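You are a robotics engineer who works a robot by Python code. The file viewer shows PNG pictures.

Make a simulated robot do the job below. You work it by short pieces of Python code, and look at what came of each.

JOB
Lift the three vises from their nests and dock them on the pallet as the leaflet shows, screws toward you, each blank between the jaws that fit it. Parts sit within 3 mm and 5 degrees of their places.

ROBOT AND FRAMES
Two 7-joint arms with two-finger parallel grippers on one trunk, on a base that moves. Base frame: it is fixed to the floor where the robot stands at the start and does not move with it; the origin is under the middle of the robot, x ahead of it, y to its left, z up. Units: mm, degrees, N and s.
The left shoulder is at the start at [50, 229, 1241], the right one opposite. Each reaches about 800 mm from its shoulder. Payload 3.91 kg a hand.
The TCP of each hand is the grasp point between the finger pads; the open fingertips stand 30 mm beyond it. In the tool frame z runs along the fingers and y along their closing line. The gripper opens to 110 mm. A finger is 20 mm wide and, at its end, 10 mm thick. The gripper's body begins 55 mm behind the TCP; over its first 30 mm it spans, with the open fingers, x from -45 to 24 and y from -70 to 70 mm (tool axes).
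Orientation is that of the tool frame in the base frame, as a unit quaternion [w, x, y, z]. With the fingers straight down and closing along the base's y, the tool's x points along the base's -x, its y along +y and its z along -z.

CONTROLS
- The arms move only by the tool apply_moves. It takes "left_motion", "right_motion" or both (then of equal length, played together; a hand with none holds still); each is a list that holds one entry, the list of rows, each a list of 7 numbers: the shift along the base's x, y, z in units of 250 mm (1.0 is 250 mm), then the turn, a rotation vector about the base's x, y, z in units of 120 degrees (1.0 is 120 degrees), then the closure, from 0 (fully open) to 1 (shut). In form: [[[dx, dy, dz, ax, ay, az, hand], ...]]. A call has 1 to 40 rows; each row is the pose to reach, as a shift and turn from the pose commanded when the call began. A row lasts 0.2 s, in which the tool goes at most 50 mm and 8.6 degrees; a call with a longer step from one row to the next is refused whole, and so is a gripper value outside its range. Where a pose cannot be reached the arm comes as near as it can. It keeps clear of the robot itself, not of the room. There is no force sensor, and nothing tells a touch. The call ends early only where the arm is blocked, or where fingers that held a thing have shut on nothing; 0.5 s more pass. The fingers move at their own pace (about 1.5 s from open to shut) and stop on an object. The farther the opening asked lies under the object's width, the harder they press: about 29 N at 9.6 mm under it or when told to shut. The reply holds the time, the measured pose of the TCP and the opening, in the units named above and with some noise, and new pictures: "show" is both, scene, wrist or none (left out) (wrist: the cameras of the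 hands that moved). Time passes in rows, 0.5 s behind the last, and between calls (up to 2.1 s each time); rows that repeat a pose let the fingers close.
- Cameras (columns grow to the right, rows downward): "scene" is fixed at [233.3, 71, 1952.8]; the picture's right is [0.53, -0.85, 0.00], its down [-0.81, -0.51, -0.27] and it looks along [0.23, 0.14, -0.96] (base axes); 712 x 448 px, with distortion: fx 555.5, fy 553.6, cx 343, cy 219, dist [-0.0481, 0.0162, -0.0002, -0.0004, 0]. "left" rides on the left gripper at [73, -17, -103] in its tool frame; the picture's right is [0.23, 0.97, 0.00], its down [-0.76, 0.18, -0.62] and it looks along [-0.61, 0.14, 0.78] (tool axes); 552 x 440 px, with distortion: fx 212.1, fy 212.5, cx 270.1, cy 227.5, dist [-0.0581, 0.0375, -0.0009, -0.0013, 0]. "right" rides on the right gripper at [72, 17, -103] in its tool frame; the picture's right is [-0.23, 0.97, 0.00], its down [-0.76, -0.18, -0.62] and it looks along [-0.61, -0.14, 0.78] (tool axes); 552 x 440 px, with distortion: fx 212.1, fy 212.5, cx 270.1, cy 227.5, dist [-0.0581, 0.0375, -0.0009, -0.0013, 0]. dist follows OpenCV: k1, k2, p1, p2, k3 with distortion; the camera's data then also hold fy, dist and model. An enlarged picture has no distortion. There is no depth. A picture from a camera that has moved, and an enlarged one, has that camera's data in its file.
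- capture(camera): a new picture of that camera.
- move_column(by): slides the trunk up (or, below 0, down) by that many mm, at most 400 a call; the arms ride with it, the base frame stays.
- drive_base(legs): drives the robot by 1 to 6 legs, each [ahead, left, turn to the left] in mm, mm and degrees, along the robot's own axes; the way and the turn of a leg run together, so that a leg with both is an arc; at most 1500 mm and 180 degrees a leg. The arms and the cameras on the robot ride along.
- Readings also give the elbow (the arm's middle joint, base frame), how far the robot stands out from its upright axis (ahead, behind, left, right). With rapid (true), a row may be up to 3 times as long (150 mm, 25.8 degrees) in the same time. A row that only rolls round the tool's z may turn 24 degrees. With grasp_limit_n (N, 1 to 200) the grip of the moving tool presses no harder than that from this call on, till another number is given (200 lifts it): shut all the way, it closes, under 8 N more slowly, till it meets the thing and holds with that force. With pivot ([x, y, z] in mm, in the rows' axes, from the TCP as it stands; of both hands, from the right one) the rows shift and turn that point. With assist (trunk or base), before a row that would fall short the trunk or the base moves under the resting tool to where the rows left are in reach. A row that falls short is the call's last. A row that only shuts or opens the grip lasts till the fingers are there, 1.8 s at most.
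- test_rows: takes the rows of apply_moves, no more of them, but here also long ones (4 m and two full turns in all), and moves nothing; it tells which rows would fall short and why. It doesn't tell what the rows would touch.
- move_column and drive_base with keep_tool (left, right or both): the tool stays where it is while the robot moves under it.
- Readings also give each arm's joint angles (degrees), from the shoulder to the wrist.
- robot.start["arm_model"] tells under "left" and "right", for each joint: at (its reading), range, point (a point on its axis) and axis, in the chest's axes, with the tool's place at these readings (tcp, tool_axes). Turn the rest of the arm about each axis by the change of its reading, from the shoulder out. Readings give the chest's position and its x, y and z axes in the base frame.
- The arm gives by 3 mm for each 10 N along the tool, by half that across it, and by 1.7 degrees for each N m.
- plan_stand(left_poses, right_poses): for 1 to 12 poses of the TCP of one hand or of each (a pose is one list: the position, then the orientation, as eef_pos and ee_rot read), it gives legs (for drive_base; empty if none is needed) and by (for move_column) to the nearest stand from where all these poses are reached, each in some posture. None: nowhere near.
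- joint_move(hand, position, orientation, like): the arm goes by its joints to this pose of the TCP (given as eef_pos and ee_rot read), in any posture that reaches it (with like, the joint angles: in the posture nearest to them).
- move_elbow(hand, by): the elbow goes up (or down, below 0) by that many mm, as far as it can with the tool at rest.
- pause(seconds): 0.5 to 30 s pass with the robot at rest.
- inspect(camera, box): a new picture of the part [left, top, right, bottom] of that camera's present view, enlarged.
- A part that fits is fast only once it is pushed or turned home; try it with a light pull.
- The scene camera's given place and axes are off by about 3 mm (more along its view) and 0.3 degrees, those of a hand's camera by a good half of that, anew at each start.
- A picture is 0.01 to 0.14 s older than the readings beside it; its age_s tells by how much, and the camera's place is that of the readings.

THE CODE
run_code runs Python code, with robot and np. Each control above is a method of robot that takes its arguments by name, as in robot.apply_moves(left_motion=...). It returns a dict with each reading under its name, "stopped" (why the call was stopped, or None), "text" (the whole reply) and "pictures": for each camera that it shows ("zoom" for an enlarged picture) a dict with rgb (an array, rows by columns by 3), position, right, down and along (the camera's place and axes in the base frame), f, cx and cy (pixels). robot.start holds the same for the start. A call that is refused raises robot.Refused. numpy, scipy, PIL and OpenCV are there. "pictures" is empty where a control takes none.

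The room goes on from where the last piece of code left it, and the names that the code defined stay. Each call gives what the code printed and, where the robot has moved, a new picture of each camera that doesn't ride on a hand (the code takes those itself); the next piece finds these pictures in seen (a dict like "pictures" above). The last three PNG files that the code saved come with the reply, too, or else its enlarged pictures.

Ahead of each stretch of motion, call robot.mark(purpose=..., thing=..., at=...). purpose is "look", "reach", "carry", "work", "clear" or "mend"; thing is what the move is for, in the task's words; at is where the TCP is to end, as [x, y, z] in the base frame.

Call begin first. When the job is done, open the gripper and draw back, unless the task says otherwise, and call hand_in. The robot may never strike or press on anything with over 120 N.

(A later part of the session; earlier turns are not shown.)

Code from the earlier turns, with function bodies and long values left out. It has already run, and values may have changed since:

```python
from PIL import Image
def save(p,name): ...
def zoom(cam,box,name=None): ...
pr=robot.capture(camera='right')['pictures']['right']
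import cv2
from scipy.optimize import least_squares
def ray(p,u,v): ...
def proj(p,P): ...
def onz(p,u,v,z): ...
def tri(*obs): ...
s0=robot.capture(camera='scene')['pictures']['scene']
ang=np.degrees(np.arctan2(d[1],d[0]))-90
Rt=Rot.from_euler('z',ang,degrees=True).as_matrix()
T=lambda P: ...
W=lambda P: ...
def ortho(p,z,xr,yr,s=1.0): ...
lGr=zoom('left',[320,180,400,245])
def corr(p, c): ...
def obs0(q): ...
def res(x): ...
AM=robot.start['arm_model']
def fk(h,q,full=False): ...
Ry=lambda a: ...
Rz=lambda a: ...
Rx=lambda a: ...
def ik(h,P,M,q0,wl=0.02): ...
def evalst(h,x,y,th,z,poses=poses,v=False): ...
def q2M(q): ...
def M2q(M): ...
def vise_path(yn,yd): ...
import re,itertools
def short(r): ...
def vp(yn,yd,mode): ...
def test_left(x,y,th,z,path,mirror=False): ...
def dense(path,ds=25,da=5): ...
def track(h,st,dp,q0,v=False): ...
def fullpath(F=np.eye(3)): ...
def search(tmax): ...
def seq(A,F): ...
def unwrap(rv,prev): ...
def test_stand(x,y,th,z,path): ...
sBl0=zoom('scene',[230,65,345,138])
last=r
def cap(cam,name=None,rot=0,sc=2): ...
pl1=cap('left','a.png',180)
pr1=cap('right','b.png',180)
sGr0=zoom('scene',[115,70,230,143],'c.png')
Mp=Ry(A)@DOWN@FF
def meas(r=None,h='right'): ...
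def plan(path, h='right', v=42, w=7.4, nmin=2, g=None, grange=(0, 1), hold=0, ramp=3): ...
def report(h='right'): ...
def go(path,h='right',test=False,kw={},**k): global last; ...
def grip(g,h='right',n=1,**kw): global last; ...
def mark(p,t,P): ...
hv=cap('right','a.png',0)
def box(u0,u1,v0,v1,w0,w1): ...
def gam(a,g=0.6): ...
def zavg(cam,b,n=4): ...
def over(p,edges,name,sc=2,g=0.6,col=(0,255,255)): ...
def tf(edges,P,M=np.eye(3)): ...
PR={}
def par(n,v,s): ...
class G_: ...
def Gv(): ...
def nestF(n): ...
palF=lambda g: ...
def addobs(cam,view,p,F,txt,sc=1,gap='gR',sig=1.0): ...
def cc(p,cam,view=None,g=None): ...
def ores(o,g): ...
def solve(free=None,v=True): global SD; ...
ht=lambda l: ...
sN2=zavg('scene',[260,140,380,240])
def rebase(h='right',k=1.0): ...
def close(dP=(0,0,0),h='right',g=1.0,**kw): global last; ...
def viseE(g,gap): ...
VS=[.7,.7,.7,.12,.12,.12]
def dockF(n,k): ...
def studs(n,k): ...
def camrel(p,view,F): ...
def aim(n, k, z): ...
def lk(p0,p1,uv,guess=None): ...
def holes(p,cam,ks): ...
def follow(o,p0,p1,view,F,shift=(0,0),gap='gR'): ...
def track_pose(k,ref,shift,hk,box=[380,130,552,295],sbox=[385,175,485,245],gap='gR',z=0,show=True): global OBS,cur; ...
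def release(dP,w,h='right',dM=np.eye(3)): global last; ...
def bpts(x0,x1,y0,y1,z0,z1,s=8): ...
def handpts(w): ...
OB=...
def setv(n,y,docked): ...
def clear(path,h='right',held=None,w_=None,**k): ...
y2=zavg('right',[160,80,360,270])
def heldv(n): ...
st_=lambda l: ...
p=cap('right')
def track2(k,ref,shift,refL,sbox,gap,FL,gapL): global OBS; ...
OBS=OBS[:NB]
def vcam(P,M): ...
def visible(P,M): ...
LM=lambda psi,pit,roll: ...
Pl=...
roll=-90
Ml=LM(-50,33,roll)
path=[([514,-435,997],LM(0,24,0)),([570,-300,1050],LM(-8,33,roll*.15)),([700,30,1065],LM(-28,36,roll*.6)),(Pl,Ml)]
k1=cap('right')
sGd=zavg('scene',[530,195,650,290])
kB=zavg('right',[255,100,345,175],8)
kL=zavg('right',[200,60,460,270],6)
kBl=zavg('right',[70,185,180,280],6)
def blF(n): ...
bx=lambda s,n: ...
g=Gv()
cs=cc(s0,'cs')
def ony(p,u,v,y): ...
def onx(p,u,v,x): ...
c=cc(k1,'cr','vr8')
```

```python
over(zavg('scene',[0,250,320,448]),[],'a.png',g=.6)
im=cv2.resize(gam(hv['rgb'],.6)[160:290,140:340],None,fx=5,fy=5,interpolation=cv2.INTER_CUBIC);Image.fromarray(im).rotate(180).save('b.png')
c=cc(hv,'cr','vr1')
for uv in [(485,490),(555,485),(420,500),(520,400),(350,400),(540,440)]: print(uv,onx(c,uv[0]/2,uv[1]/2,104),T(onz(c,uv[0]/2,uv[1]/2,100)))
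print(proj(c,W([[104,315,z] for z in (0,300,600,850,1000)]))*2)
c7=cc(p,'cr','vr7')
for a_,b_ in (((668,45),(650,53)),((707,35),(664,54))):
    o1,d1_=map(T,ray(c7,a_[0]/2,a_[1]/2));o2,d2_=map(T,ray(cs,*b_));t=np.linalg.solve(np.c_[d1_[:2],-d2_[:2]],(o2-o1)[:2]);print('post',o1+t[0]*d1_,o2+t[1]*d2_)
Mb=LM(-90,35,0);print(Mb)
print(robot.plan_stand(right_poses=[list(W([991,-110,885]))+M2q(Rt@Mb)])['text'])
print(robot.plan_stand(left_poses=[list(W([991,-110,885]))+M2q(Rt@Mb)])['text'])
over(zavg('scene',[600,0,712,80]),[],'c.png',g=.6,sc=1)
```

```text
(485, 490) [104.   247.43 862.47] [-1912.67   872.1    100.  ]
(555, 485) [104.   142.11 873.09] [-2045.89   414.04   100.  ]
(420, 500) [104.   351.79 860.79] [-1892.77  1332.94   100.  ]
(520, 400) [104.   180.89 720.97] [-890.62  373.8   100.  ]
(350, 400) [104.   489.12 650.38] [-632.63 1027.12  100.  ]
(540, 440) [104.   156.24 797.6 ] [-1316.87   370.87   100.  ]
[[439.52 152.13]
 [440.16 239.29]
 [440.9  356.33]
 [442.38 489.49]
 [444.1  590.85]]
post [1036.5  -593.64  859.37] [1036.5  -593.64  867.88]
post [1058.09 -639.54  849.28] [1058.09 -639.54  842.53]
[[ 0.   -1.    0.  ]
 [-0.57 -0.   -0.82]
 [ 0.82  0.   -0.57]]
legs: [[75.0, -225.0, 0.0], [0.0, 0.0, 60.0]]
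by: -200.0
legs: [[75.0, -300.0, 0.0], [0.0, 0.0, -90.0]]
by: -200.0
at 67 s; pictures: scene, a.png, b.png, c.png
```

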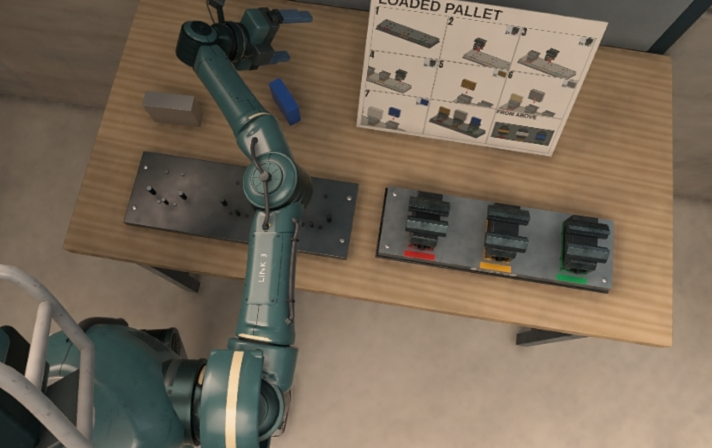

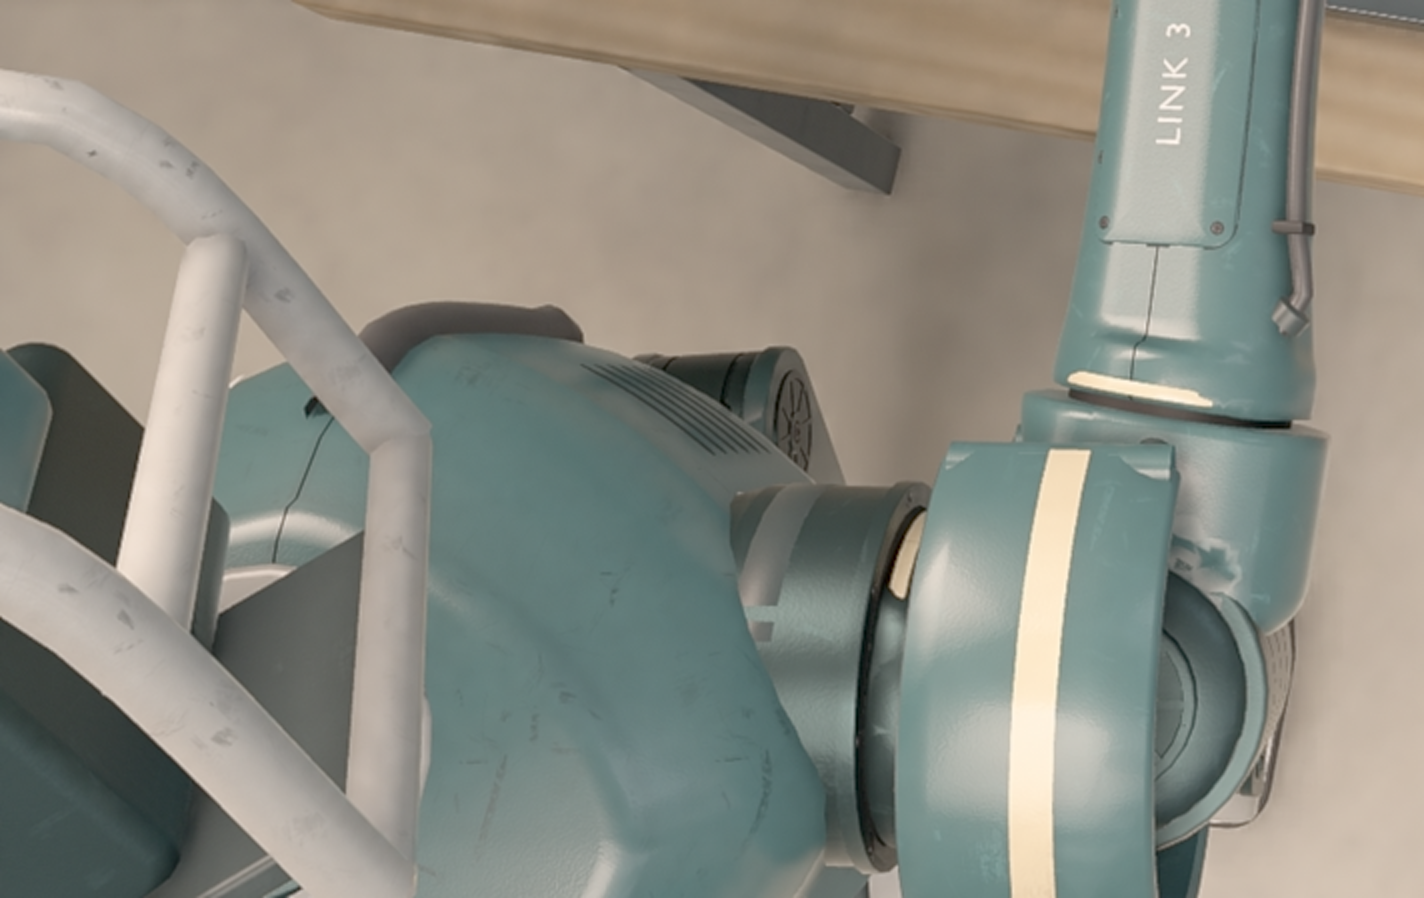

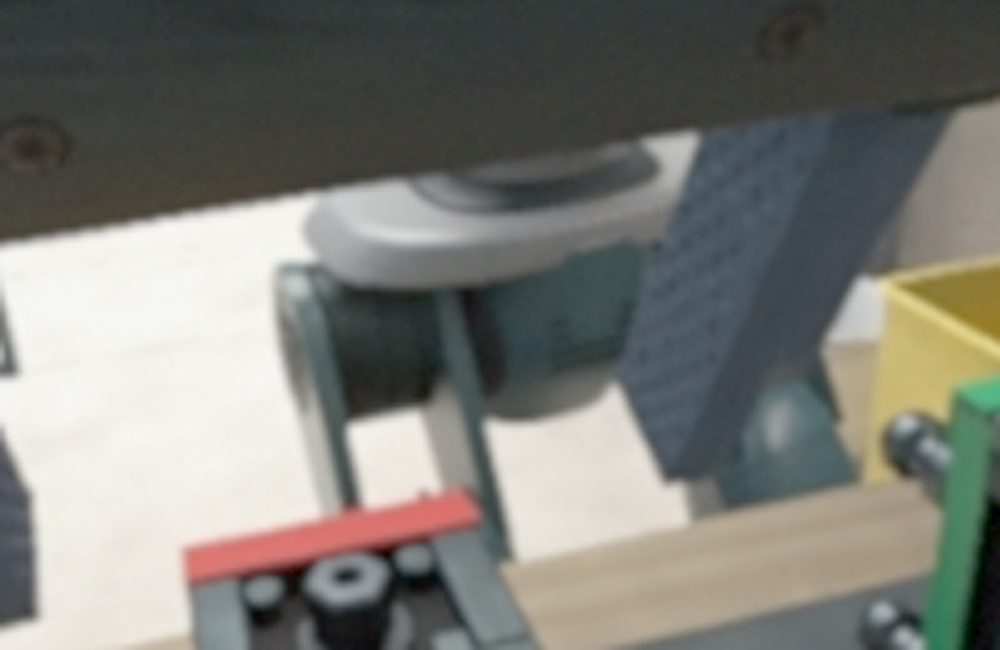

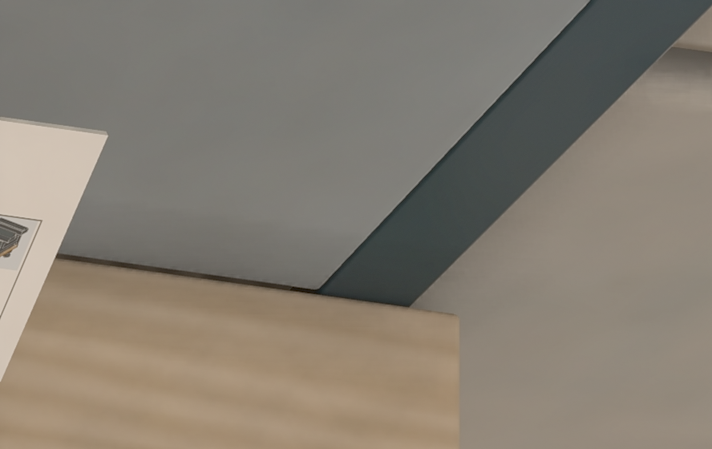

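```python
g=Gv();P,M=meas();c=cc(k1,'cr')
def intool(u,v,x):
    o,d=ray(c,u,v);o=M.T@(T(o)-P);d=M.T@T(d);return o+d*(x-o[0])/d[0]
for uv in [(180,645),(925,550),(245,552),(840,455),(15,880),(1104,740),(200,660),(900,563)]: print(uv,intool(uv[0]/2,uv[1]/2,24),intool(uv[0]/2,uv[1]/2,20))
# gripper in the scene view sN2 (hover over red)
Ph,Mh_=np.array([562.08,86.44,1018.9]),Mp;c2=cc(sN2,'cs')
for uv in [(327,90),(327,165),(914,180),(910,262),(327,30),(921,120)]:
    o,d=ray(c2,uv[0]/2,uv[1]/2);o=Mh_.T@(T(o)-Ph);d=Mh_.T@T(d);print(uv,o+d*(-22-o[0])/d[0])
X,e=tri((cc(hv,'cr'),120,241.5),(cc(y2,'cr'),25,385));print('bin far rim',T(X),e)
for uv in [(128,442),(328,467)]: print('bin',T(onz(cc(hv,'cr'),uv[0]/2,uv[1]/2,X[2])))
cl_=cc(pl1,'cl');print('table corner',T(onz(cl_,551-805/2,439-735/2,g.zt)),ony(cl_,551-785/2,439-737/2,582))
cr_=cc(pr1,'cr');print('front edge',T(onz(cr_,551-700/2,439-617/2,g.zt)),onx(cr_,551-700/2,439-630/2,390))
print('front edge scene',[T(onz(cs,*uv,g.zt)) for uv in [(64,250),(672,347)]])
ch=cc(hv,'cr','vr1')
for uv in [(570,470),(570,440),(558,490),(545,474),(500,505),(540,415)]: print(uv,onx(ch,uv[0]/2,uv[1]/2,130))
print(T([*last['robot x, y, heading'][:2],0]),last['robot x, y, heading'][2]-ang)
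print(robot.plan_stand(right_poses=[list(W([1250,-110,885]))+M2q(Rt@Mb)])['text'])
over(zavg('scene',[160,0,400,215]),[],'a.png')
```

```text
(180, 645) [ 24.   -54.17 -75.73] [ 20.   -59.75 -73.13]
(925, 550) [ 24.    52.02 -75.89] [ 20.    54.96 -73.31]
(245, 552) [ 24.   -54.03 -57.57] [ 20.   -59.61 -53.52]
(840, 455) [ 24.    52.01 -57.36] [ 20.    54.94 -53.28]
(15, 880) [ 24.   -51.88 -99.24] [ 20.   -57.28 -98.53]
(1104, 740) [ 24.   51.3 -94.5] [ 20.    54.18 -93.4 ]
(200, 660) [ 24.   -48.35 -78.69] [ 20.   -53.46 -76.32]
(900, 563) [ 24.    48.45 -77.22] [ 20.    51.1  -74.73]
(327, 90) [-22.   -55.39 -77.62]
(327, 165) [-22.   -55.62 -59.42]
(914, 180) [-22.    54.46 -77.31]
(910, 262) [-22.    55.19 -57.34]
(327, 30) [-22.   -55.22 -91.8 ]
(921, 120) [-22.    54.68 -91.67]
bin far rim [-633.37 1491.12  380.72] [1.71, 1.71]
bin [-231.32 1501.58  380.72]
bin [-643.85 1103.09  380.72]
table corner [395.75 583.1  849.15] [395.97 582.   813.07]
front edge [393.84 235.38 849.15] [390.   228.19 817.89]
front edge scene [array([391.02, 580.23, 849.15]), array([ 392.35, -653.7 ,  849.15])]
(570, 470) [130.   115.33 864.38]
(570, 440) [130.   109.18 819.06]
(558, 490) [130.   135.58 890.33]
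(545, 474) [130.   150.89 863.86]
(500, 505) [130.   218.94 898.01]
(540, 415) [130.   147.91 769.63]
[103.62 314.5    0.  ] 8.13438181326513
legs: None
by: None
at 67 s; pictures: scene, a.png
```

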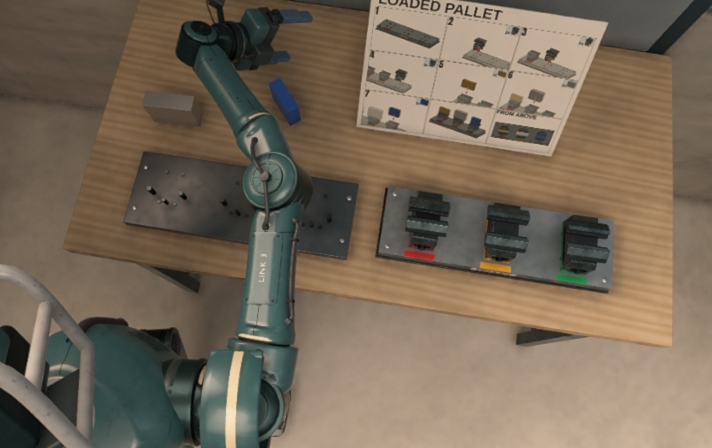

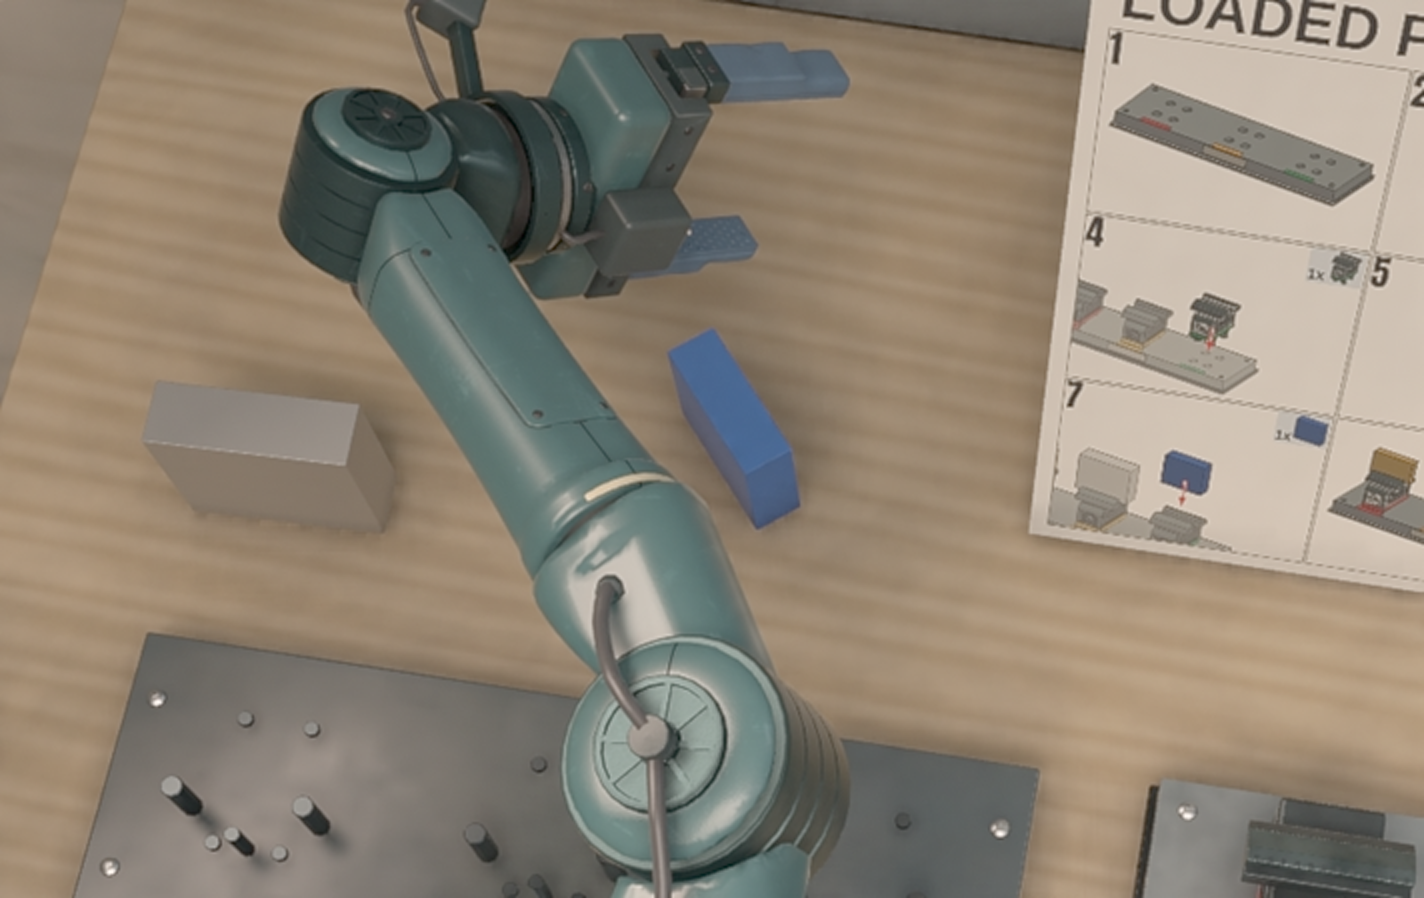

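```python
print(robot.plan_stand(right_poses=[list(W([100,-1100,1100]))+M2q(Rt@Mb)])['text'])
def handpts(w): return np.vstack([bpts(-10,10,w/2,w/2+11,0,30,5),bpts(-10,10,-w/2-11,-w/2,0,30,5),bpts(-11,11,w/2,w/2+16,-55,0),bpts(-11,11,-w/2-16,-w/2,-55,0),bpts(-24,24,-max(55.5,w/2+16),max(55.5,w/2+16),-78,-55),bpts(-24,24,-55.5,55.5,-110,-78),bpts(-45,-24,-18,18,-92,-55),bpts(52,95,-5,40,-135,-90)]+[np.array([(38*np.cos(a),38*np.sin(a),z) for a in np.arange(0,6.28,.4) for z in range(-190,-109,16)])])
import scipy.spatial as sp
def sheet(s=4):
    pts=[]
    for t in np.arange(0,1.001,s/300):
        for y in np.arange(-392,31.1,s*1.0): pts+=[(756+149*t,y,851+264*t),(760+149*t,y,849+264*t)]
        pts+=[(756+149*t,31,851+264*t),(760+149*t,31,849+264*t)]
    return np.array(pts)
strut=np.array([(937.5-(z-851)*.3,y,z) for z in np.arange(851,1062,3) for y in np.arange(-305,-54,3)]+[(x,-55,z) for z in np.arange(851,1062,4) for x in np.arange(937.5-(z-851)*.3,760+(z-851)*.56,-4)])
KD={'sheet':sp.cKDTree(sheet()),'strut':sp.cKDTree(strut)}
for i in range(6): OB.pop('leaf%d'%i,None)
OB['table']=(391,1052,-658,583,813,850);OB['foot']=(758,947,-392,31,840,852);OB['panel']=(1052,1100,-650,580,840,1400);OB['blue']=(735,815,150,225,849,915);OB['grey']=(700,738,364,470,849,928)
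def armclear(q,st,w,held=None,h='right'):
    x,y,th,z=st;R=Rz(th);o=np.array([x,y,z]);P,M,pts,axs=fk(h,q,True);P=R@P+o;M=R@M;pts=pts@R.T+o;axs=axs@R.T
    S_,E_,W_=pts[1],pts[3],pts[5]
    sph=[(W_+axs[4]*s,30+7*s/200) for s in np.arange(0,220,8)]+[(W_+axs[5]*s,38) for s in (-22,-10,10,22)]+[(E_+axs[3]*s,50) for s in(-25,0,25)]+[(E_+(W_+axs[4]*210-E_)*t,42) for t in (.3,.6,1)]+[(S_+(E_-S_)*t,52) for t in np.arange(0,1,.1)]+[(S_,85)]
    Hp=handpts(w);Hp=Hp if held is None else np.vstack([Hp,held])
    X=np.vstack([np.array([s[0] for s in sph]),Hp@M.T+P]);r=np.r_[[s[1] for s in sph],np.zeros(len(Hp))];out={}
    for n,k in KD.items(): out[n]=(k.query(X,distance_upper_bound=200)[0]-r).min()
    for n,b in OB.items():
        b=np.array(b).reshape(3,2);out[n]=(np.linalg.norm(np.maximum(0,np.maximum(b[:,0]-X,X-b[:,1])),axis=1)-r).min()
    return out,E_,W_
def iksw(st,P,M,sw,q0,h='right'):
    x,y,th,z=st;R=Rz(th);P=R.T@(np.array(P)-[x,y,z]);M=R.T@M;rg=np.array(AM[h]['range'])
    def f(q):
        p,m,pts,axs=fk(h,q,True);return np.r_[(p-P)/300,cv2.Rodrigues(m@M.T)[0].ravel(),0.1*np.radians((swivel(pts)-sw+180)%360-180)]
    s=least_squares(f,np.clip(q0,rg[:,0]+1,rg[:,1]-1),bounds=(rg[:,0],rg[:,1]),max_nfev=60);return s.x,np.linalg.norm(s.fun)*300
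def swivel(pts):
    a=pts[5]-pts[1];a/=np.linalg.norm(a);l=np.cross([0,0,1],a);l/=np.linalg.norm(l);u=np.cross(a,l);e=pts[3]-pts[1];return np.degrees(np.arctan2(e@l,e@u))
print('swivel now',swivel(fk('right',last['right_joint angles'],True)[2]))
def brassP(pit,yaw,d=22,off=4):
    M=LM(-90+yaw,pit,0);C=np.array([g.bB[0],g.bB[1]+off,g.zt+g.hB-d/2]);return C+M[:,2]*(d/2/np.sin(np.radians(pit))-30),M
for st in [(200,200,65,1045),(200,240,65,1045),(210,240,70,1030)]:
  for pit,yaw in [(22,4),(28,4),(35,4)]:
    for sw in (-30,0,30):
        P,M=brassP(pit,yaw);q_,e=iksw(st,P,M,sw,[20,100,-90,35,-75,66,80]);c,E_,W_=armclear(q_,st,50)
        print(st,pit,yaw,sw,q_.round(),round(e,1),{k:round(v) for k,v in c.items() if v<30})
```

```text
legs: [[0.0, -600.0, 0.0]]
by: 0.0
swivel now -73.20247088947944
(200, 200, 65, 1045) 22 4 -30 [  -6.  104.  -53.   52. -106.   79.  119.] 0.0 {'sheet': -26, 'strut': 6, 'table': 22, 'foot': 23, 'panel': -35}
(200, 200, 65, 1045) 22 4 0 [-39. 112. -49.  52. -79.  66. 120.] 0.0 {'sheet': -3, 'strut': 6, 'table': 17, 'foot': 23, 'panel': -35}
(200, 200, 65, 1045) 22 4 30 [-62. 120. -56.  52. -49.  54. 113.] 0.0 {'sheet': 23, 'strut': 6, 'table': 20, 'foot': 23, 'panel': -35}
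(200, 200, 65, 1045) 28 4 -30 [  -3.  106.  -55.   53. -100.   77.  116.] 0.0 {'sheet': -21, 'strut': 8, 'table': 23, 'foot': 23, 'panel': -35}
(200, 200, 65, 1045) 28 4 0 [-34. 114. -53.  53. -72.  64. 115.] 0.0 {'sheet': -2, 'strut': 8, 'table': 23, 'foot': 23, 'panel': -35}
(200, 200, 65, 1045) 28 4 30 [-57. 122. -60.  53. -41.  52. 106.] 0.0 {'sheet': 22, 'strut': 8, 'table': 23, 'foot': 23, 'panel': -35}
(200, 200, 65, 1045) 35 4 -30 [  0. 109. -58.  53. -92.  74. 112.] 0.0 {'sheet': -13, 'strut': 11, 'table': 23, 'foot': 23, 'panel': -34}
(200, 200, 65, 1045) 35 4 0 [-29. 116. -58.  53. -64.  61. 109.] 0.0 {'sheet': -2, 'strut': 11, 'table': 23, 'foot': 23, 'panel': -35}
(200, 200, 65, 1045) 35 4 30 [-53. 122. -64.  53. -31.  51.  98.] 0.0 {'sheet': 18, 'strut': 11, 'table': 23, 'foot': 23, 'panel': -35}
(200, 240, 65, 1045) 22 4 -30 [   6.  102.  -65.   48. -107.   75.  116.] 0.0 {'sheet': -15, 'strut': 6, 'table': 22, 'foot': 23, 'panel': -35}
(200, 240, 65, 1045) 22 4 0 [-34. 108. -55.  48. -80.  63. 116.] 0.0 {'sheet': 6, 'strut': 6, 'table': 21, 'foot': 23, 'panel': -35}
(200, 240, 65, 1045) 22 4 30 [-60. 115. -58.  48. -49.  52. 110.] 0.0 {'sheet': 29, 'strut': 6, 'table': 22, 'foot': 23, 'panel': -35}
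(200, 240, 65, 1045) 28 4 -30 [   7.  105.  -66.   48. -100.   73.  112.] 0.0 {'sheet': -13, 'strut': 8, 'table': 23, 'foot': 23, 'panel': -34}
(200, 240, 65, 1045) 28 4 0 [-29. 110. -60.  48. -73.  61. 111.] 0.0 {'sheet': 6, 'strut': 8, 'table': 23, 'foot': 23, 'panel': -35}
(200, 240, 65, 1045) 28 4 30 [-56. 116. -63.  48. -41.  51. 103.] 0.0 {'sheet': 28, 'strut': 8, 'table': 23, 'foot': 23, 'panel': -35}
(200, 240, 65, 1045) 35 4 -30 [  9. 107. -68.  48. -93.  71. 107.] 0.0 {'sheet': -10, 'strut': 11, 'table': 23, 'foot': 23, 'panel': -34}
(200, 240, 65, 1045) 35 4 0 [-24. 112. -64.  48. -64.  59. 105.] 0.0 {'sheet': 4, 'strut': 11, 'table': 23, 'foot': 23, 'panel': -35}
(200, 240, 65, 1045) 35 4 30 [-51. 117. -68.  48. -31.  50.  94.] 0.0 {'sheet': 23, 'strut': 11, 'table': 23, 'foot': 23, 'panel': -35}
(210, 240, 70, 1030) 22 4 -30 [  32.  108.  -92.   53. -108.   75.  116.] 0.0 {'sheet': -13, 'strut': 6, 'table': 22, 'foot': 23, 'panel': -35}
(210, 240, 70, 1030) 22 4 0 [ -9. 109. -80.  53. -81.  61. 117.] 0.0 {'sheet': 11, 'strut': 6, 'table': 18, 'foot': 23, 'panel': -35}
(210, 240, 70, 1030) 22 4 30 [-45. 112. -74.  53. -51.  49. 111.] 0.0 {'strut': 6, 'table': 20, 'foot': 23, 'panel': -36}
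(210, 240, 70, 1030) 28 4 -30 [  29.  111.  -90.   53. -101.   72.  112.] 0.0 {'sheet': -11, 'strut': 8, 'table': 23, 'foot': 23, 'panel': -35}
(210, 240, 70, 1030) 28 4 0 [ -7. 112. -82.  53. -74.  59. 112.] 0.0 {'sheet': 11, 'strut': 8, 'table': 23, 'foot': 23, 'panel': -35}
(210, 240, 70, 1030) 28 4 30 [-41. 114. -78.  53. -42.  47. 103.] 0.0 {'strut': 8, 'table': 23, 'foot': 23, 'panel': -36}
(210, 240, 70, 1030) 35 4 -30 [ 29. 113. -88.  52. -93.  70. 107.] 0.0 {'sheet': -9, 'strut': 11, 'table': 23, 'foot': 23, 'panel': -34}
(210, 240, 70, 1030) 35 4 0 [ -5. 113. -85.  52. -65.  57. 104.] 0.0 {'sheet': 8, 'strut': 11, 'table': 23, 'foot': 23, 'panel': -35}
(210, 240, 70, 1030) 35 4 30 [-36. 115. -83.  52. -31.  47.  93.] 0.0 {'sheet': 29, 'strut': 11, 'table': 23, 'foot': 23, 'panel': -35}
at 67 s; pictures: scene
```

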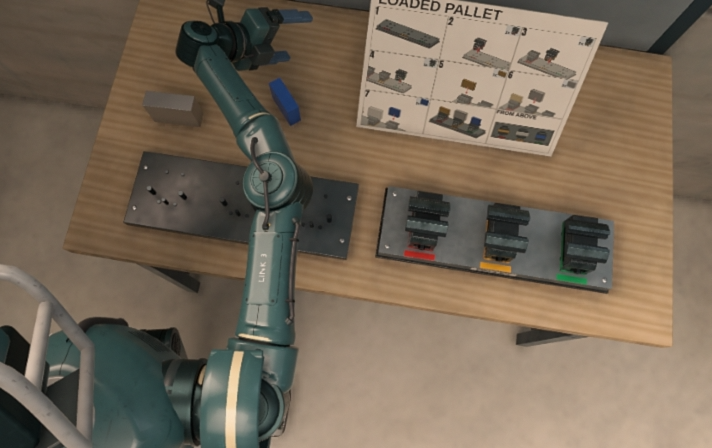

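```python
def armclear(q,st,w,held=None,h='right'):
    x,y,th,z=st;R=Rz(th);o=np.array([x,y,z]);P,M,pts,axs=fk(h,q,True);P=R@P+o;M=R@M;pts=pts@R.T+o;axs=axs@R.T
    S_,E_,W_=pts[1],pts[3],pts[5];a5=-axs[4]
    sph=[(W_+a5*s,30+7*s/200) for s in np.arange(0,220,8)]+[(W_+axs[5]*s,40) for s in (-22,-10,10,22)]+[(E_+axs[3]*s,50) for s in(-25,0,25)]+[(E_+(W_+a5*210-E_)*t,42) for t in (.3,.6,1)]+[(S_+(E_-S_)*t,52) for t in np.arange(0,1,.1)]+[(S_,85)]
    Hp=handpts(w);Hp=Hp if held is None else np.vstack([Hp,held])
    X=np.vstack([np.array([s[0] for s in sph]),Hp@M.T+P]);r=np.r_[[s[1] for s in sph],np.zeros(len(Hp))];out={}
    for n,k in KD.items(): out[n]=(k.query(X,distance_upper_bound=200)[0]-r).min()
    for n,b in OB.items():
        b=np.array(b).reshape(3,2);out[n]=(np.linalg.norm(np.maximum(0,np.maximum(b[:,0]-X,X-b[:,1])),axis=1)-r).min()
    return out,E_,W_
for st in [(200,240,60,1045),(200,290,60,1045),(200,330,65,1045),(200,280,50,1045),(210,340,65,1030)]:
  for pit,yaw in [(22,4),(30,4)]:
    for sw in (-60,-30,0,30):
        P,M=brassP(pit,yaw);q_,e=iksw(st,P,M,sw,[20,100,-90,35,-75,66,80]);c,E_,W_=armclear(q_,st,50)
        print(st,pit,yaw,sw,q_.round(),round(e,1),{k:round(v) for k,v in c.items() if v<40 and k not in('table','foot')},round(np.linalg.norm(W_-(Rz(st[2])@[50,-229,0]+[st[0],st[1],st[3]]))))
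```

```text
(200, 240, 60, 1045) 22 4 -60 [  33.   95.  -64.   47. -133.   88.  110.] 0.0 {'sheet': -33, 'strut': 6, 'panel': 8} 575
(200, 240, 60, 1045) 22 4 -30 [ -26.  103.  -33.   47. -106.   77.  116.] 0.0 {'sheet': -21, 'strut': 6, 'panel': 8} 575
(200, 240, 60, 1045) 22 4 0 [-48. 113. -40.  47. -79.  65. 116.] 0.0 {'sheet': 5, 'strut': 6, 'panel': 8} 575
(200, 240, 60, 1045) 22 4 30 [-66. 121. -51.  47. -49.  54. 110.] 0.3 {'sheet': 31, 'strut': 6, 'panel': 8} 575
(200, 240, 60, 1045) 30 4 -60 [  28.   97.  -58.   48. -124.   86.  107.] 0.0 {'sheet': -32, 'strut': 9, 'panel': 8} 573
(200, 240, 60, 1045) 30 4 -30 [-18. 106. -40.  48. -98.  74. 112.] 0.0 {'sheet': -25, 'strut': 9, 'panel': 8} 573
(200, 240, 60, 1045) 30 4 0 [-42. 115. -46.  48. -70.  62. 110.] 0.0 {'sheet': -1, 'strut': 9, 'panel': 8} 573
(200, 240, 60, 1045) 30 4 30 [-61. 122. -56.  48. -37.  52. 101.] 0.0 {'sheet': 24, 'strut': 9, 'panel': 8} 573
(200, 290, 60, 1045) 22 4 -60 [  64.   94.  -95.   40. -134.   81.  105.] 0.0 {'sheet': -22, 'strut': 6, 'panel': 8} 588
(200, 290, 60, 1045) 22 4 -30 [ -19.   99.  -41.   40. -107.   72.  110.] 0.0 {'sheet': -6, 'strut': 6, 'panel': 8} 588
(200, 290, 60, 1045) 22 4 0 [-47. 107. -41.  40. -79.  62. 111.] 0.0 {'sheet': 15, 'strut': 6, 'panel': 8} 588
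(200, 290, 60, 1045) 22 4 30 [-66. 114. -50.  40. -50.  53. 106.] 1.2 {'sheet': 36, 'strut': 6, 'panel': 9} 587
(200, 290, 60, 1045) 30 4 -60 [  46.   97.  -76.   40. -125.   80.  102.] 0.0 {'sheet': -26, 'strut': 9, 'panel': 8} 586
(200, 290, 60, 1045) 30 4 -30 [-11. 102. -49.  40. -98.  70. 105.] 0.0 {'sheet': -11, 'strut': 9, 'panel': 8} 586
(200, 290, 60, 1045) 30 4 0 [-39. 109. -49.  40. -69.  60. 104.] 0.0 {'sheet': 9, 'strut': 9, 'panel': 8} 586
(200, 290, 60, 1045) 30 4 30 [-61. 115. -57.  40. -36.  51.  96.] 0.0 {'sheet': 29, 'strut': 9, 'panel': 8} 586
(200, 330, 65, 1045) 22 4 -60 [  97.   99. -128.   26. -133.   71.   98.] 0.0 {'sheet': 6, 'strut': 6, 'panel': 8} 603
(200, 330, 65, 1045) 22 4 -30 [  51.   96. -111.   26. -106.   65.  102.] 0.0 {'sheet': 15, 'strut': 6, 'panel': 8} 603
(200, 330, 65, 1045) 22 4 0 [-22.  96. -68.  26. -76.  58. 102.] 0.0 {'sheet': 29, 'strut': 6, 'panel': 8} 603
(200, 330, 65, 1045) 22 4 30 [-66.  99. -53.  27. -46.  52.  98.] 0.4 {'strut': 6, 'panel': 9} 603
(200, 330, 65, 1045) 30 4 -60 [  80.  100. -111.   27. -124.   71.   93.] 0.0 {'sheet': -1, 'strut': 9, 'panel': 8} 602
(200, 330, 65, 1045) 30 4 -30 [ 37.  98. -98.  27. -96.  64.  96.] 0.0 {'sheet': 8, 'strut': 9, 'panel': 8} 602
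(200, 330, 65, 1045) 30 4 0 [-11.  98. -79.  27. -66.  57.  94.] 0.0 {'sheet': 21, 'strut': 9, 'panel': 8} 602
(200, 330, 65, 1045) 30 4 30 [-52. 101. -68.  27. -33.  52.  89.] 0.0 {'sheet': 35, 'strut': 9, 'panel': 8} 602
(200, 280, 50, 1045) 22 4 -60 [  97.   78. -128.   37. -132.   84.  106.] 0.0 {'sheet': -31, 'strut': 6, 'panel': 8} 591
(200, 280, 50, 1045) 22 4 -30 [ 103.   74. -147.   34. -119.   80.  107.] 9.4 {'sheet': -22, 'strut': 9, 'panel': 5} 595
(200, 280, 50, 1045) 22 4 0 [  81.   64. -147.    9.  -96.   74.   96.] 22.2 {'sheet': 5, 'strut': 21, 'panel': 0} 611
(200, 280, 50, 1045) 22 4 30 [  80.   64. -147.    9.  -95.   74.   96.] 34.0 {'sheet': 5, 'strut': 20, 'panel': 0} 611
(200, 280, 50, 1045) 30 4 -60 [ 112.   78. -142.   39. -124.   83.  103.] 0.0 {'sheet': -32, 'strut': 9, 'panel': 8} 589
(200, 280, 50, 1045) 30 4 -30 [ 109.   75. -147.   33. -116.   80.  102.] 12.8 {'sheet': -28, 'strut': 14, 'panel': 3} 596
(200, 280, 50, 1045) 30 4 0 [  86.   65. -147.    9.  -91.   75.   91.] 24.9 {'sheet': -1, 'strut': 25, 'panel': 0} 611
(200, 280, 50, 1045) 30 4 30 [-66. 127. -40.  41. -47.  57. 102.] 6.5 {'sheet': 13, 'strut': 6, 'panel': 11} 585
(210, 340, 65, 1030) 22 4 -60 [  82.  103. -113.   33. -134.   73.   99.] 0.0 {'sheet': 1, 'strut': 6, 'panel': 8} 596
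(210, 340, 65, 1030) 22 4 -30 [  43.  101. -103.   33. -107.   65.  104.] 0.0 {'sheet': 13, 'strut': 6, 'panel': 8} 596
(210, 340, 65, 1030) 22 4 0 [ -5. 100. -85.  33. -78.  57. 104.] 0.0 {'sheet': 31, 'strut': 6, 'panel': 8} 596
(210, 340, 65, 1030) 22 4 30 [-49. 102. -71.  33. -46.  49.  99.] 0.0 {'strut': 6, 'panel': 8} 596
(210, 340, 65, 1030) 30 4 -60 [  72.  104. -102.   33. -124.   72.   94.] 0.0 {'sheet': -3, 'strut': 9, 'panel': 8} 596
(210, 340, 65, 1030) 30 4 -30 [ 36. 103. -97.  33. -96.  64.  97.] 0.0 {'sheet': 7, 'strut': 9, 'panel': 8} 596
(210, 340, 65, 1030) 30 4 0 [ -2. 103. -88.  33. -67.  56.  96.] 0.0 {'sheet': 23, 'strut': 9, 'panel': 8} 596
(210, 340, 65, 1030) 30 4 30 [-39. 103. -81.  33. -34.  49.  89.] 0.0 {'sheet': 39, 'strut': 9, 'panel': 8} 596
at 67 s; pictures: none, as the robot has not moved
```

```python
X,e=tri((cc(pr1,'cr'),551-680/2,439-738/2),(cs,252,336));print('knee at 1145',Rz(-8.13)@(T(X)-[103.6,314.5,0]),e)
X,e=tri((cc(pr,'cr'),551-495/2,439-836/2),(cs,304,387));print('knee at 1241',X,e)
for uv in [(660,735),(655,715),(675,705),(790,660),(790,722)]: print('table leg',T(onz(cl_,551-uv[0]/2,439-uv[1]/2,0)))
for uv in [(199,292),(200,281),(194,290)]: print('leg scene',T(onz(cs,*uv,0)))
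PB=[brassP(22,4,off=10)]+[(brassP(22,4,off=10)[0]+d,brassP(22,4)[1]) for d in ([0,240,30],)]
for extra in ([],[([980,560,1050],LM(30,10,0))],[([1060,620,1050],LM(30,5,0))],[([1120,620,1050],LM(30,0,0))]):
    r_=robot.plan_stand(right_poses=[list(W(P))+M2q(Rt@M) for P,M in PB+extra]);print(r_['text'])
    if r_['legs']: print('  ->',np.array([103.6,314.5,0])+Rz(8.13)@[*r_['legs'][0][:2],0])
```

```text
knee at 1145 [ 185.71 -131.92  570.65] [11.16, 11.16]
knee at 1241 [144.48 142.64 409.02] [2.84, 2.84]
table leg [441.41 538.31   0.  ]
table leg [475.22 558.4    0.  ]
table leg [512.45 518.02   0.  ]
table leg [714.59 262.75   0.  ]
table leg [577.98 256.77   0.  ]
leg scene [435.25 524.07   0.  ]
leg scene [474.17 529.43   0.  ]
leg scene [439.3  543.21   0.  ]
legs: [[75.0, -150.0, 0.0], [0.0, 0.0, 60.0]]
by: -200.0
  -> [199.06 176.61   0.  ]
legs: [[75.0, -150.0, 0.0], [0.0, 0.0, 60.0]]
by: -200.0
  -> [199.06 176.61   0.  ]
legs: None
by: None
legs: None
by: None
at 67 s; pictures: scene
```

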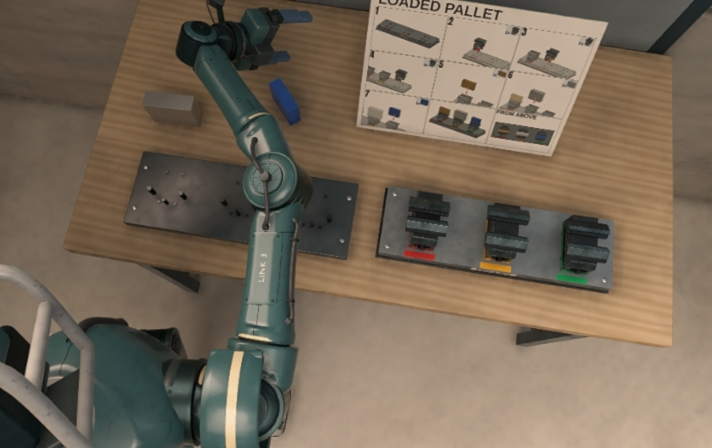

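```python
def step(q,P,M,h='right',k=0.25):
    rg=np.array(AM[h]['range']);mid=rg.mean(1)
    for it in range(4):
        p,m,pts,axs=fk(h,q,True);e=np.r_[(P-p)/300,cv2.Rodrigues(M@m.T)[0].ravel()]
        J=np.r_[np.cross(axs,p-pts).T/300,axs.T];Ji=J.T@np.linalg.inv(J@J.T+1e-4*np.eye(6))
        d=np.minimum(q-rg[:,0],rg[:,1]-q);zz=-np.sign(q-mid)*np.minimum(np.exp(-d/20),1)*k*(it==0)
        q=q+np.degrees(Ji@e+zz-Ji@(J@zz))
    return q
def sim(q,seq,w=50,held=None,every=3,k=0.25,lim=40):
    for i,(st,P,M) in enumerate(seq):
        R=Rz(st[2]);q=step(q,R.T@(P-[st[0],st[1],st[3]]),R.T@M,k=k)
        if i%every==0 or i==len(seq)-1:
            c,E_,W_=armclear(q,st,w,held);print(i,P.round(),q.round(),'sw',round(swivel(fk('right',q,True)[2])),'el',E_.round(),{k:round(v) for k,v in c.items() if v<lim})
    return q
def stand():
    c=T(last['chest position']);a=np.array(last['chest axes'])[0];return np.array([c[0],c[1],np.degrees(np.arctan2(a[1],a[0]))-ang,c[2]])
S1=stand();S2=np.array([205,245,68,1030.]);P,M=meas();print(S1)
seq=[(S1-[0,0,0,115*t],P,M) for t in np.linspace(0,1,5)]+[((S1-[0,0,0,115])*(1-t)+S2*t,P,M) for t in np.linspace(0,1,15)]
q2=sim(np.array(last['right_joint angles']),seq,92)
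Pb,Mb=brassP(23,4,d=24,off=10);print(Pb)
dp=dense([(P,M),(Pb+[-12,150,60],Mb),(Pb+[-3,70,15],Mb),(Pb,Mb)],25,6)
q3=sim(q2,[(S2,a,b) for a,b,_ in dp])
```

```text
[ 102.68  311.75    8.11 1145.1 ]
0 [ 829.  180. 1040.] [  96.    8. -107.   44. -131.   88.    7.] sw -73 el [ 493.  114. 1173.] {}
3 [ 829.  180. 1040.] [ 104.    6. -106.   40. -127.   91.   -1.] sw -71 el [ 486.  122. 1129.] {}
6 [ 829.  180. 1040.] [ 109.   14. -108.   50. -125.   96.    1.] sw -71 el [ 504.  100. 1123.] {}
9 [ 829.  180. 1040.] [ 116.   37. -112.   76. -124.  106.   12.] sw -73 el [ 561.   50. 1138.] {}
12 [ 829.  180. 1040.] [ 127.   57. -119.   95. -124.  116.   17.] sw -78 el [ 609.   25. 1131.] {}
15 [ 829.  180. 1040.] [ 138.   79. -123.  109. -133.  129.   14.] sw -92 el [ 656.   16. 1081.] {}
18 [ 829.  180. 1040.] [ 138.  100. -109.  120. -153.  143.   -4.] sw -112 el [693.  40. 999.] {}
19 [ 829.  180. 1040.] [ 133.  106. -101.  123. -159.  145.  -10.] sw -117 el [700.  49. 982.] {}
[ 991.43 -124.83  891.12]
0 [ 829.  180. 1040.] [ 128.  106.  -97.  123. -156.  144.   -7.] sw -115 el [699.  45. 988.] {}
3 [ 853.  155. 1026.] [ 113.  109.  -90.  120. -158.  138.   11.] sw -108 el [685.  23. 997.] {}
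6 [ 877.  131. 1012.] [ 101.  111.  -86.  114. -158.  133.   31.] sw -101 el [ 677.   10. 1014.] {}
9 [900. 107. 998.] [  89.  111.  -83.  107. -155.  128.   52.] sw -94 el [ 676.    8. 1034.] {}
12 [924.  82. 984.] [  80.  110.  -80.   97. -152.  124.   72.] sw -88 el [ 681.   15. 1049.] {}
15 [948.  58. 970.] [  71.  108.  -77.   86. -147.  120.   89.] sw -83 el [ 690.   28. 1058.] {}
18 [972.  33. 956.] [  64.  104.  -74.   72. -143.  115.  104.] sw -79 el [ 702.   47. 1059.] {'panel': 28}
21 [984. -15. 929.] [  57.  105.  -77.   64. -136.  104.  112.] sw -70 el [ 700.   47. 1067.] {'sheet': 29, 'strut': 31, 'panel': 16}
24 [989. -78. 901.] [  51.  106.  -85.   57. -127.   91.  113.] sw -56 el [ 698.   44. 1073.] {'sheet': -2, 'strut': 22, 'table': 30, 'foot': 29, 'panel': 10}
26 [ 991. -125.  891.] [  49.  106.  -93.   50. -121.   81.  112.] sw -47 el [ 698.   45. 1073.] {'sheet': -25, 'strut': 6, 'table': 20, 'foot': 21, 'panel': 8}
at 67 s; pictures: none, as the robot has not moved
```

```python
q0_=np.array(last['right_joint angles']);P,M=meas()
for psi,pit,Wr in [(-10,35,(735,310,1110)),(-15,45,(735,310,1130))]:
    Mi=LM(psi,pit,0);Pi=np.array(Wr)+190*Mi[:,2];print('---',Pi)
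    seq=[(S1,a,b) for a,b,_ in dense([(P,M),(Pi,Mi)],25,8)]+[(S1-[0,0,0,115*t],Pi,Mi) for t in np.linspace(0,1,5)]+[((S1-[0,0,0,115])*(1-t)+S2*t,Pi,Mi) for t in np.linspace(0,1,15)]
    q2=sim(q0_,seq,50,every=5)
    dp=dense([(Pi,Mi),(Pb+[-14,130,45],Rz(4)@Mb)],25,6);q3=sim(q2,[(S2,a,b) for a,b,_ in dp])
for sw in (0,20):
    q4,e=iksw(S2,*dp[-1][:2],sw,q3);print('sw',sw,e)
    dp2=dense([dp[-1][:2],(Pb+[-3,65,12],Mb),(Pb,Mb)],12,6);sim(q4,[(S2,a,b) for a,b,_ in dp2])
```

```text
--- [ 888.27  282.97 1001.02]
0 [ 829.  180. 1040.] [  96.    8. -107.   44. -131.   88.    7.] sw -73 el [ 493.  114. 1173.] {}
5 [ 859.  231. 1020.] [  93.    5. -101.   38. -128.   73.   35.] sw -79 el [ 493.  126. 1159.] {}
10 [ 888.  283. 1001.] [  89.    4.  -98.   35. -134.   54.   69.] sw -82 el [ 492.  135. 1137.] {}
15 [ 888.  283. 1001.] [ 100.    2.  -96.   32. -124.   60.   58.] sw -82 el [ 487.  143. 1080.] {}
20 [ 888.  283. 1001.] [ 106.   37. -102.   75. -130.   75.   78.] sw -80 el [ 573.   57. 1099.] {}
25 [ 888.  283. 1001.] [ 115.   73. -105.  104. -136.   92.   83.] sw -90 el [ 651.   24. 1072.] {}
30 [ 888.  283. 1001.] [ 116.  107.  -94.  123. -143.  107.   75.] sw -107 el [693.  34. 998.] {}
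0 [ 888.  283. 1001.] [ 114.  107.  -92.  123. -142.  106.   75.] sw -107 el [ 693.   33. 1001.] {}
3 [909. 219. 986.] [ 103.  110.  -88.  118. -148.  110.   83.] sw -102 el [ 681.   15. 1011.] {}
6 [929. 155. 971.] [  92.  112.  -85.  110. -149.  111.   92.] sw -95 el [ 674.    5. 1028.] {}
9 [950.  91. 956.] [  81.  112.  -83.   98. -148.  111.  101.] sw -87 el [ 675.    8. 1048.] {}
12 [971.  27. 941.] [  70.  108.  -81.   79. -143.  109.  108.] sw -79 el [ 687.   25. 1059.] {'panel': 37}
13 [977.   5. 936.] [  67.  106.  -81.   72. -141.  108.  110.] sw -76 el [ 694.   34. 1059.] {'sheet': 36, 'strut': 40, 'panel': 25}
--- [864.77 275.23 995.65]
0 [ 829.  180. 1040.] [  96.    8. -107.   44. -131.   88.    7.] sw -73 el [ 493.  114. 1173.] {}
5 [ 847.  227. 1018.] [  93.    4. -100.   35. -125.   78.   33.] sw -80 el [ 492.  136. 1160.] {}
10 [865. 275. 996.] [  90.    4.  -95.   36. -126.   64.   66.] sw -85 el [ 492.  133. 1144.] {}
15 [865. 275. 996.] [ 101.    1.  -93.   29. -118.   70.   55.] sw -85 el [ 485.  150. 1086.] {}
20 [865. 275. 996.] [ 106.   37.  -99.   73. -122.   84.   77.] sw -84 el [ 574.   58. 1100.] {}
25 [865. 275. 996.] [ 115.   72. -102.  103. -126.   99.   85.] sw -92 el [ 652.   26. 1075.] {}
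30 [865. 275. 996.] [ 117.  105.  -92.  122. -132.  115.   79.] sw -110 el [ 698.   41. 1001.] {}
0 [865. 275. 996.] [ 115.  105.  -89.  122. -132.  115.   80.] sw -109 el [ 697.   39. 1005.] {}
3 [893. 208. 981.] [ 102.  110.  -85.  117. -139.  116.   86.] sw -103 el [ 682.   16. 1014.] {}
6 [921. 140. 966.] [  89.  112.  -82.  108. -143.  114.   94.] sw -94 el [ 672.    4. 1034.] {}
9 [949.  73. 951.] [  77.  112.  -80.   93. -143.  112.  103.] sw -85 el [ 676.    9. 1055.] {}
12 [977.   5. 936.] [  66.  106.  -80.   72. -141.  108.  110.] sw -75 el [ 694.   35. 1061.] {'sheet': 36, 'strut': 40, 'panel': 25}
sw 0 2.0034909307367196e-10
0 [977.   5. 936.] [-26. 127. -58.  72. -79.  68. 124.] sw -1 el [ 706.  188. 1182.] {'strut': 40, 'panel': 25}
3 [982. -23. 922.] [-23. 122. -59.  67. -81.  69. 123.] sw -4 el [ 714.  167. 1164.] {'strut': 26, 'panel': 19}
6 [987. -51. 908.] [-21. 117. -61.  61. -83.  69. 121.] sw -5 el [ 720.  149. 1143.] {'strut': 22, 'table': 37, 'foot': 35, 'panel': 13}
9 [989. -81. 899.] [-18. 113. -65.  57. -83.  67. 119.] sw -5 el [ 722.  134. 1127.] {'strut': 21, 'table': 28, 'foot': 27, 'panel': 10}
12 [ 991. -114.  893.] [-15. 110. -70.  52. -83.  64. 117.] sw -4 el [ 723.  121. 1114.] {'sheet': 20, 'strut': 6, 'table': 22, 'foot': 22, 'panel': 9}
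13 [ 991. -125.  891.] [-14. 109. -72.  50. -82.  63. 116.] sw -3 el [ 723.  117. 1108.] {'sheet': 12, 'strut': 6, 'table': 20, 'foot': 21, 'panel': 8}
sw 20 2.6698810726012762e-05
0 [977.   5. 936.] [-40. 133. -62.  72. -61.  58. 120.] sw 18 el [ 709.  241. 1174.] {'strut': 40, 'panel': 25}
3 [982. -23. 922.] [-37. 126. -61.  67. -67.  60. 120.] sw 13 el [ 718.  209. 1160.] {'strut': 26, 'panel': 19}
6 [987. -51. 908.] [-34. 120. -61.  61. -70.  62. 120.] sw 8 el [ 725.  181. 1142.] {'strut': 22, 'table': 37, 'foot': 35, 'panel': 13}
9 [989. -81. 899.] [-29. 115. -64.  57. -73.  62. 118.] sw 6 el [ 727.  158. 1127.] {'strut': 21, 'table': 28, 'foot': 27, 'panel': 10}
12 [ 991. -114.  893.] [-25. 111. -69.  52. -75.  60. 116.] sw 5 el [ 728.  138. 1113.] {'sheet': 28, 'strut': 6, 'table': 22, 'foot': 22, 'panel': 9}
13 [ 991. -125.  891.] [-23. 110. -71.  50. -75.  60. 115.] sw 5 el [ 728.  132. 1108.] {'sheet': 20, 'strut': 6, 'table': 20, 'foot': 21, 'panel': 8}
at 67 s; pictures: none, as the robot has not moved
```

```python
Pb,Mb=brassP(21,4,d=24,off=19);print(Pb)
mark('reach','brass blank',Pb)
last=robot.move_column(by=-115,keep_tool='right');report();print(stand(),last['stands out'])
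over(zavg('scene',[0,250,320,448]),[],'a.png',g=.6,sc=1)
```

```text
[ 991.61 -118.43  890.15]
t 69.5 stop None P [ 829.81  177.71 1041.4 ] err [ 1.81 -0.29  1.4 ] [ 0.19 -0.1   0.25] w 92.4 q [ 106.    5. -104.   37. -127.   92.   -5.] elbow [ 482.  127. 1111.]
[ 102.66  312.73    8.11 1031.6 ] [739.0, 295.0, 574.0, 305.0]
at 70 s; pictures: scene, a.png
```

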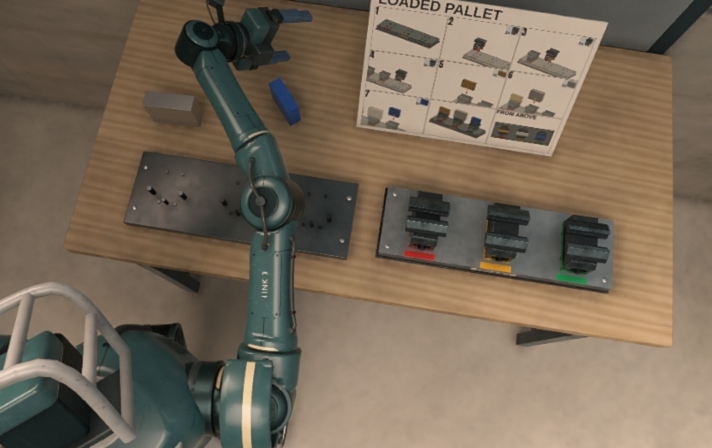

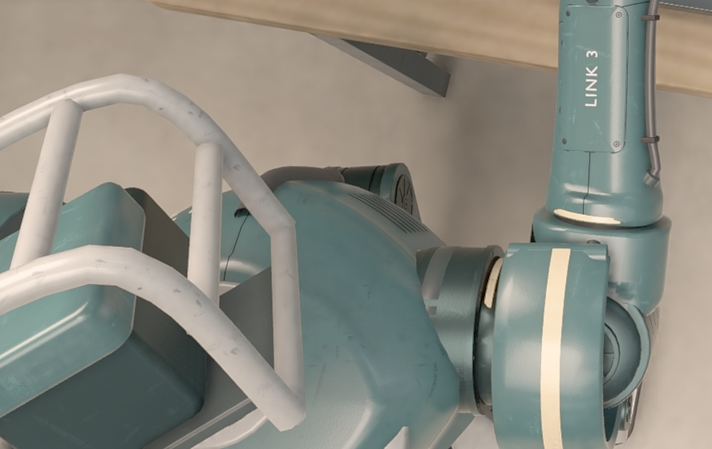

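```python
def drive(x,y,th,**kw):
    global last
    bx_,by_,hd=last['robot x, y, heading'];d=W([x,y,0])[:2]-[bx_,by_];dth=th+ang-hd
    v=Rz(-dth/2-hd)[:2,:2]@d/np.sinc(np.radians(dth)/2/np.pi)
    last=robot.drive_base(legs=[[float(v[0]),float(v[1]),float(dth)]],**kw)
    print(v,dth,last['stopped'],T([*last['robot x, y, heading'][:2],0]),stand())
    for h in('left','right'): rebase(h)
    report()
drive(205,250,68)
print(last['text'])
over(zavg('scene',[0,200,380,448]),[],'a.png',g=.6,sc=2)
```

```text
[  41.93 -118.61] 59.86561818673487 None [199.85 251.45   0.  ] [ 204.65  246.38   68.21 1031.2 ]
t 72.7 stop None P [ 681.98  808.92 1040.7 ] err [0. 0. 0.] [-0. -0.  0.] w 92.4 q [ 106.    5. -104.   37. -128.   92.   -5.] elbow [ 553.  484. 1110.]
clock: 72.7
left_eef_pos: [-320.8, 645.5, 996.1]
left_ee_rot: [-0.001, 0.714, -0.7, -0.001]
left_width: 109.8
left_joint angles: [2.5, 117.6, 8.1, 110.8, 119.4, -89.5, 22.1]
left_elbow: [-412.5, 360.2, 1178.8]
right_eef_pos: [312.3, 1010.9, 1040.7]
right_ee_rot: [0.225, 0.418, 0.774, 0.42]
right_width: 92.4
right_joint angles: [105.7, 4.9, -104.1, 37.0, -127.5, 91.7, -4.6]
right_elbow: [319.9, 661.3, 1110.2]
trunk travel left (down, up): [-252.0, 251.0]
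robot x, y, heading: [85.9, 309.5, 91.3]
stands out: [739.0, 295.0, 574.0, 305.0]
chest position: [92.3, 306.7, 1031.2]
chest axes: [[-0.0206, 0.9998, -0.0001], [-0.9998, -0.0206, 0.0], [0.0, 0.0001, 1.0]]
at 73 s; pictures: scene, a.png
```

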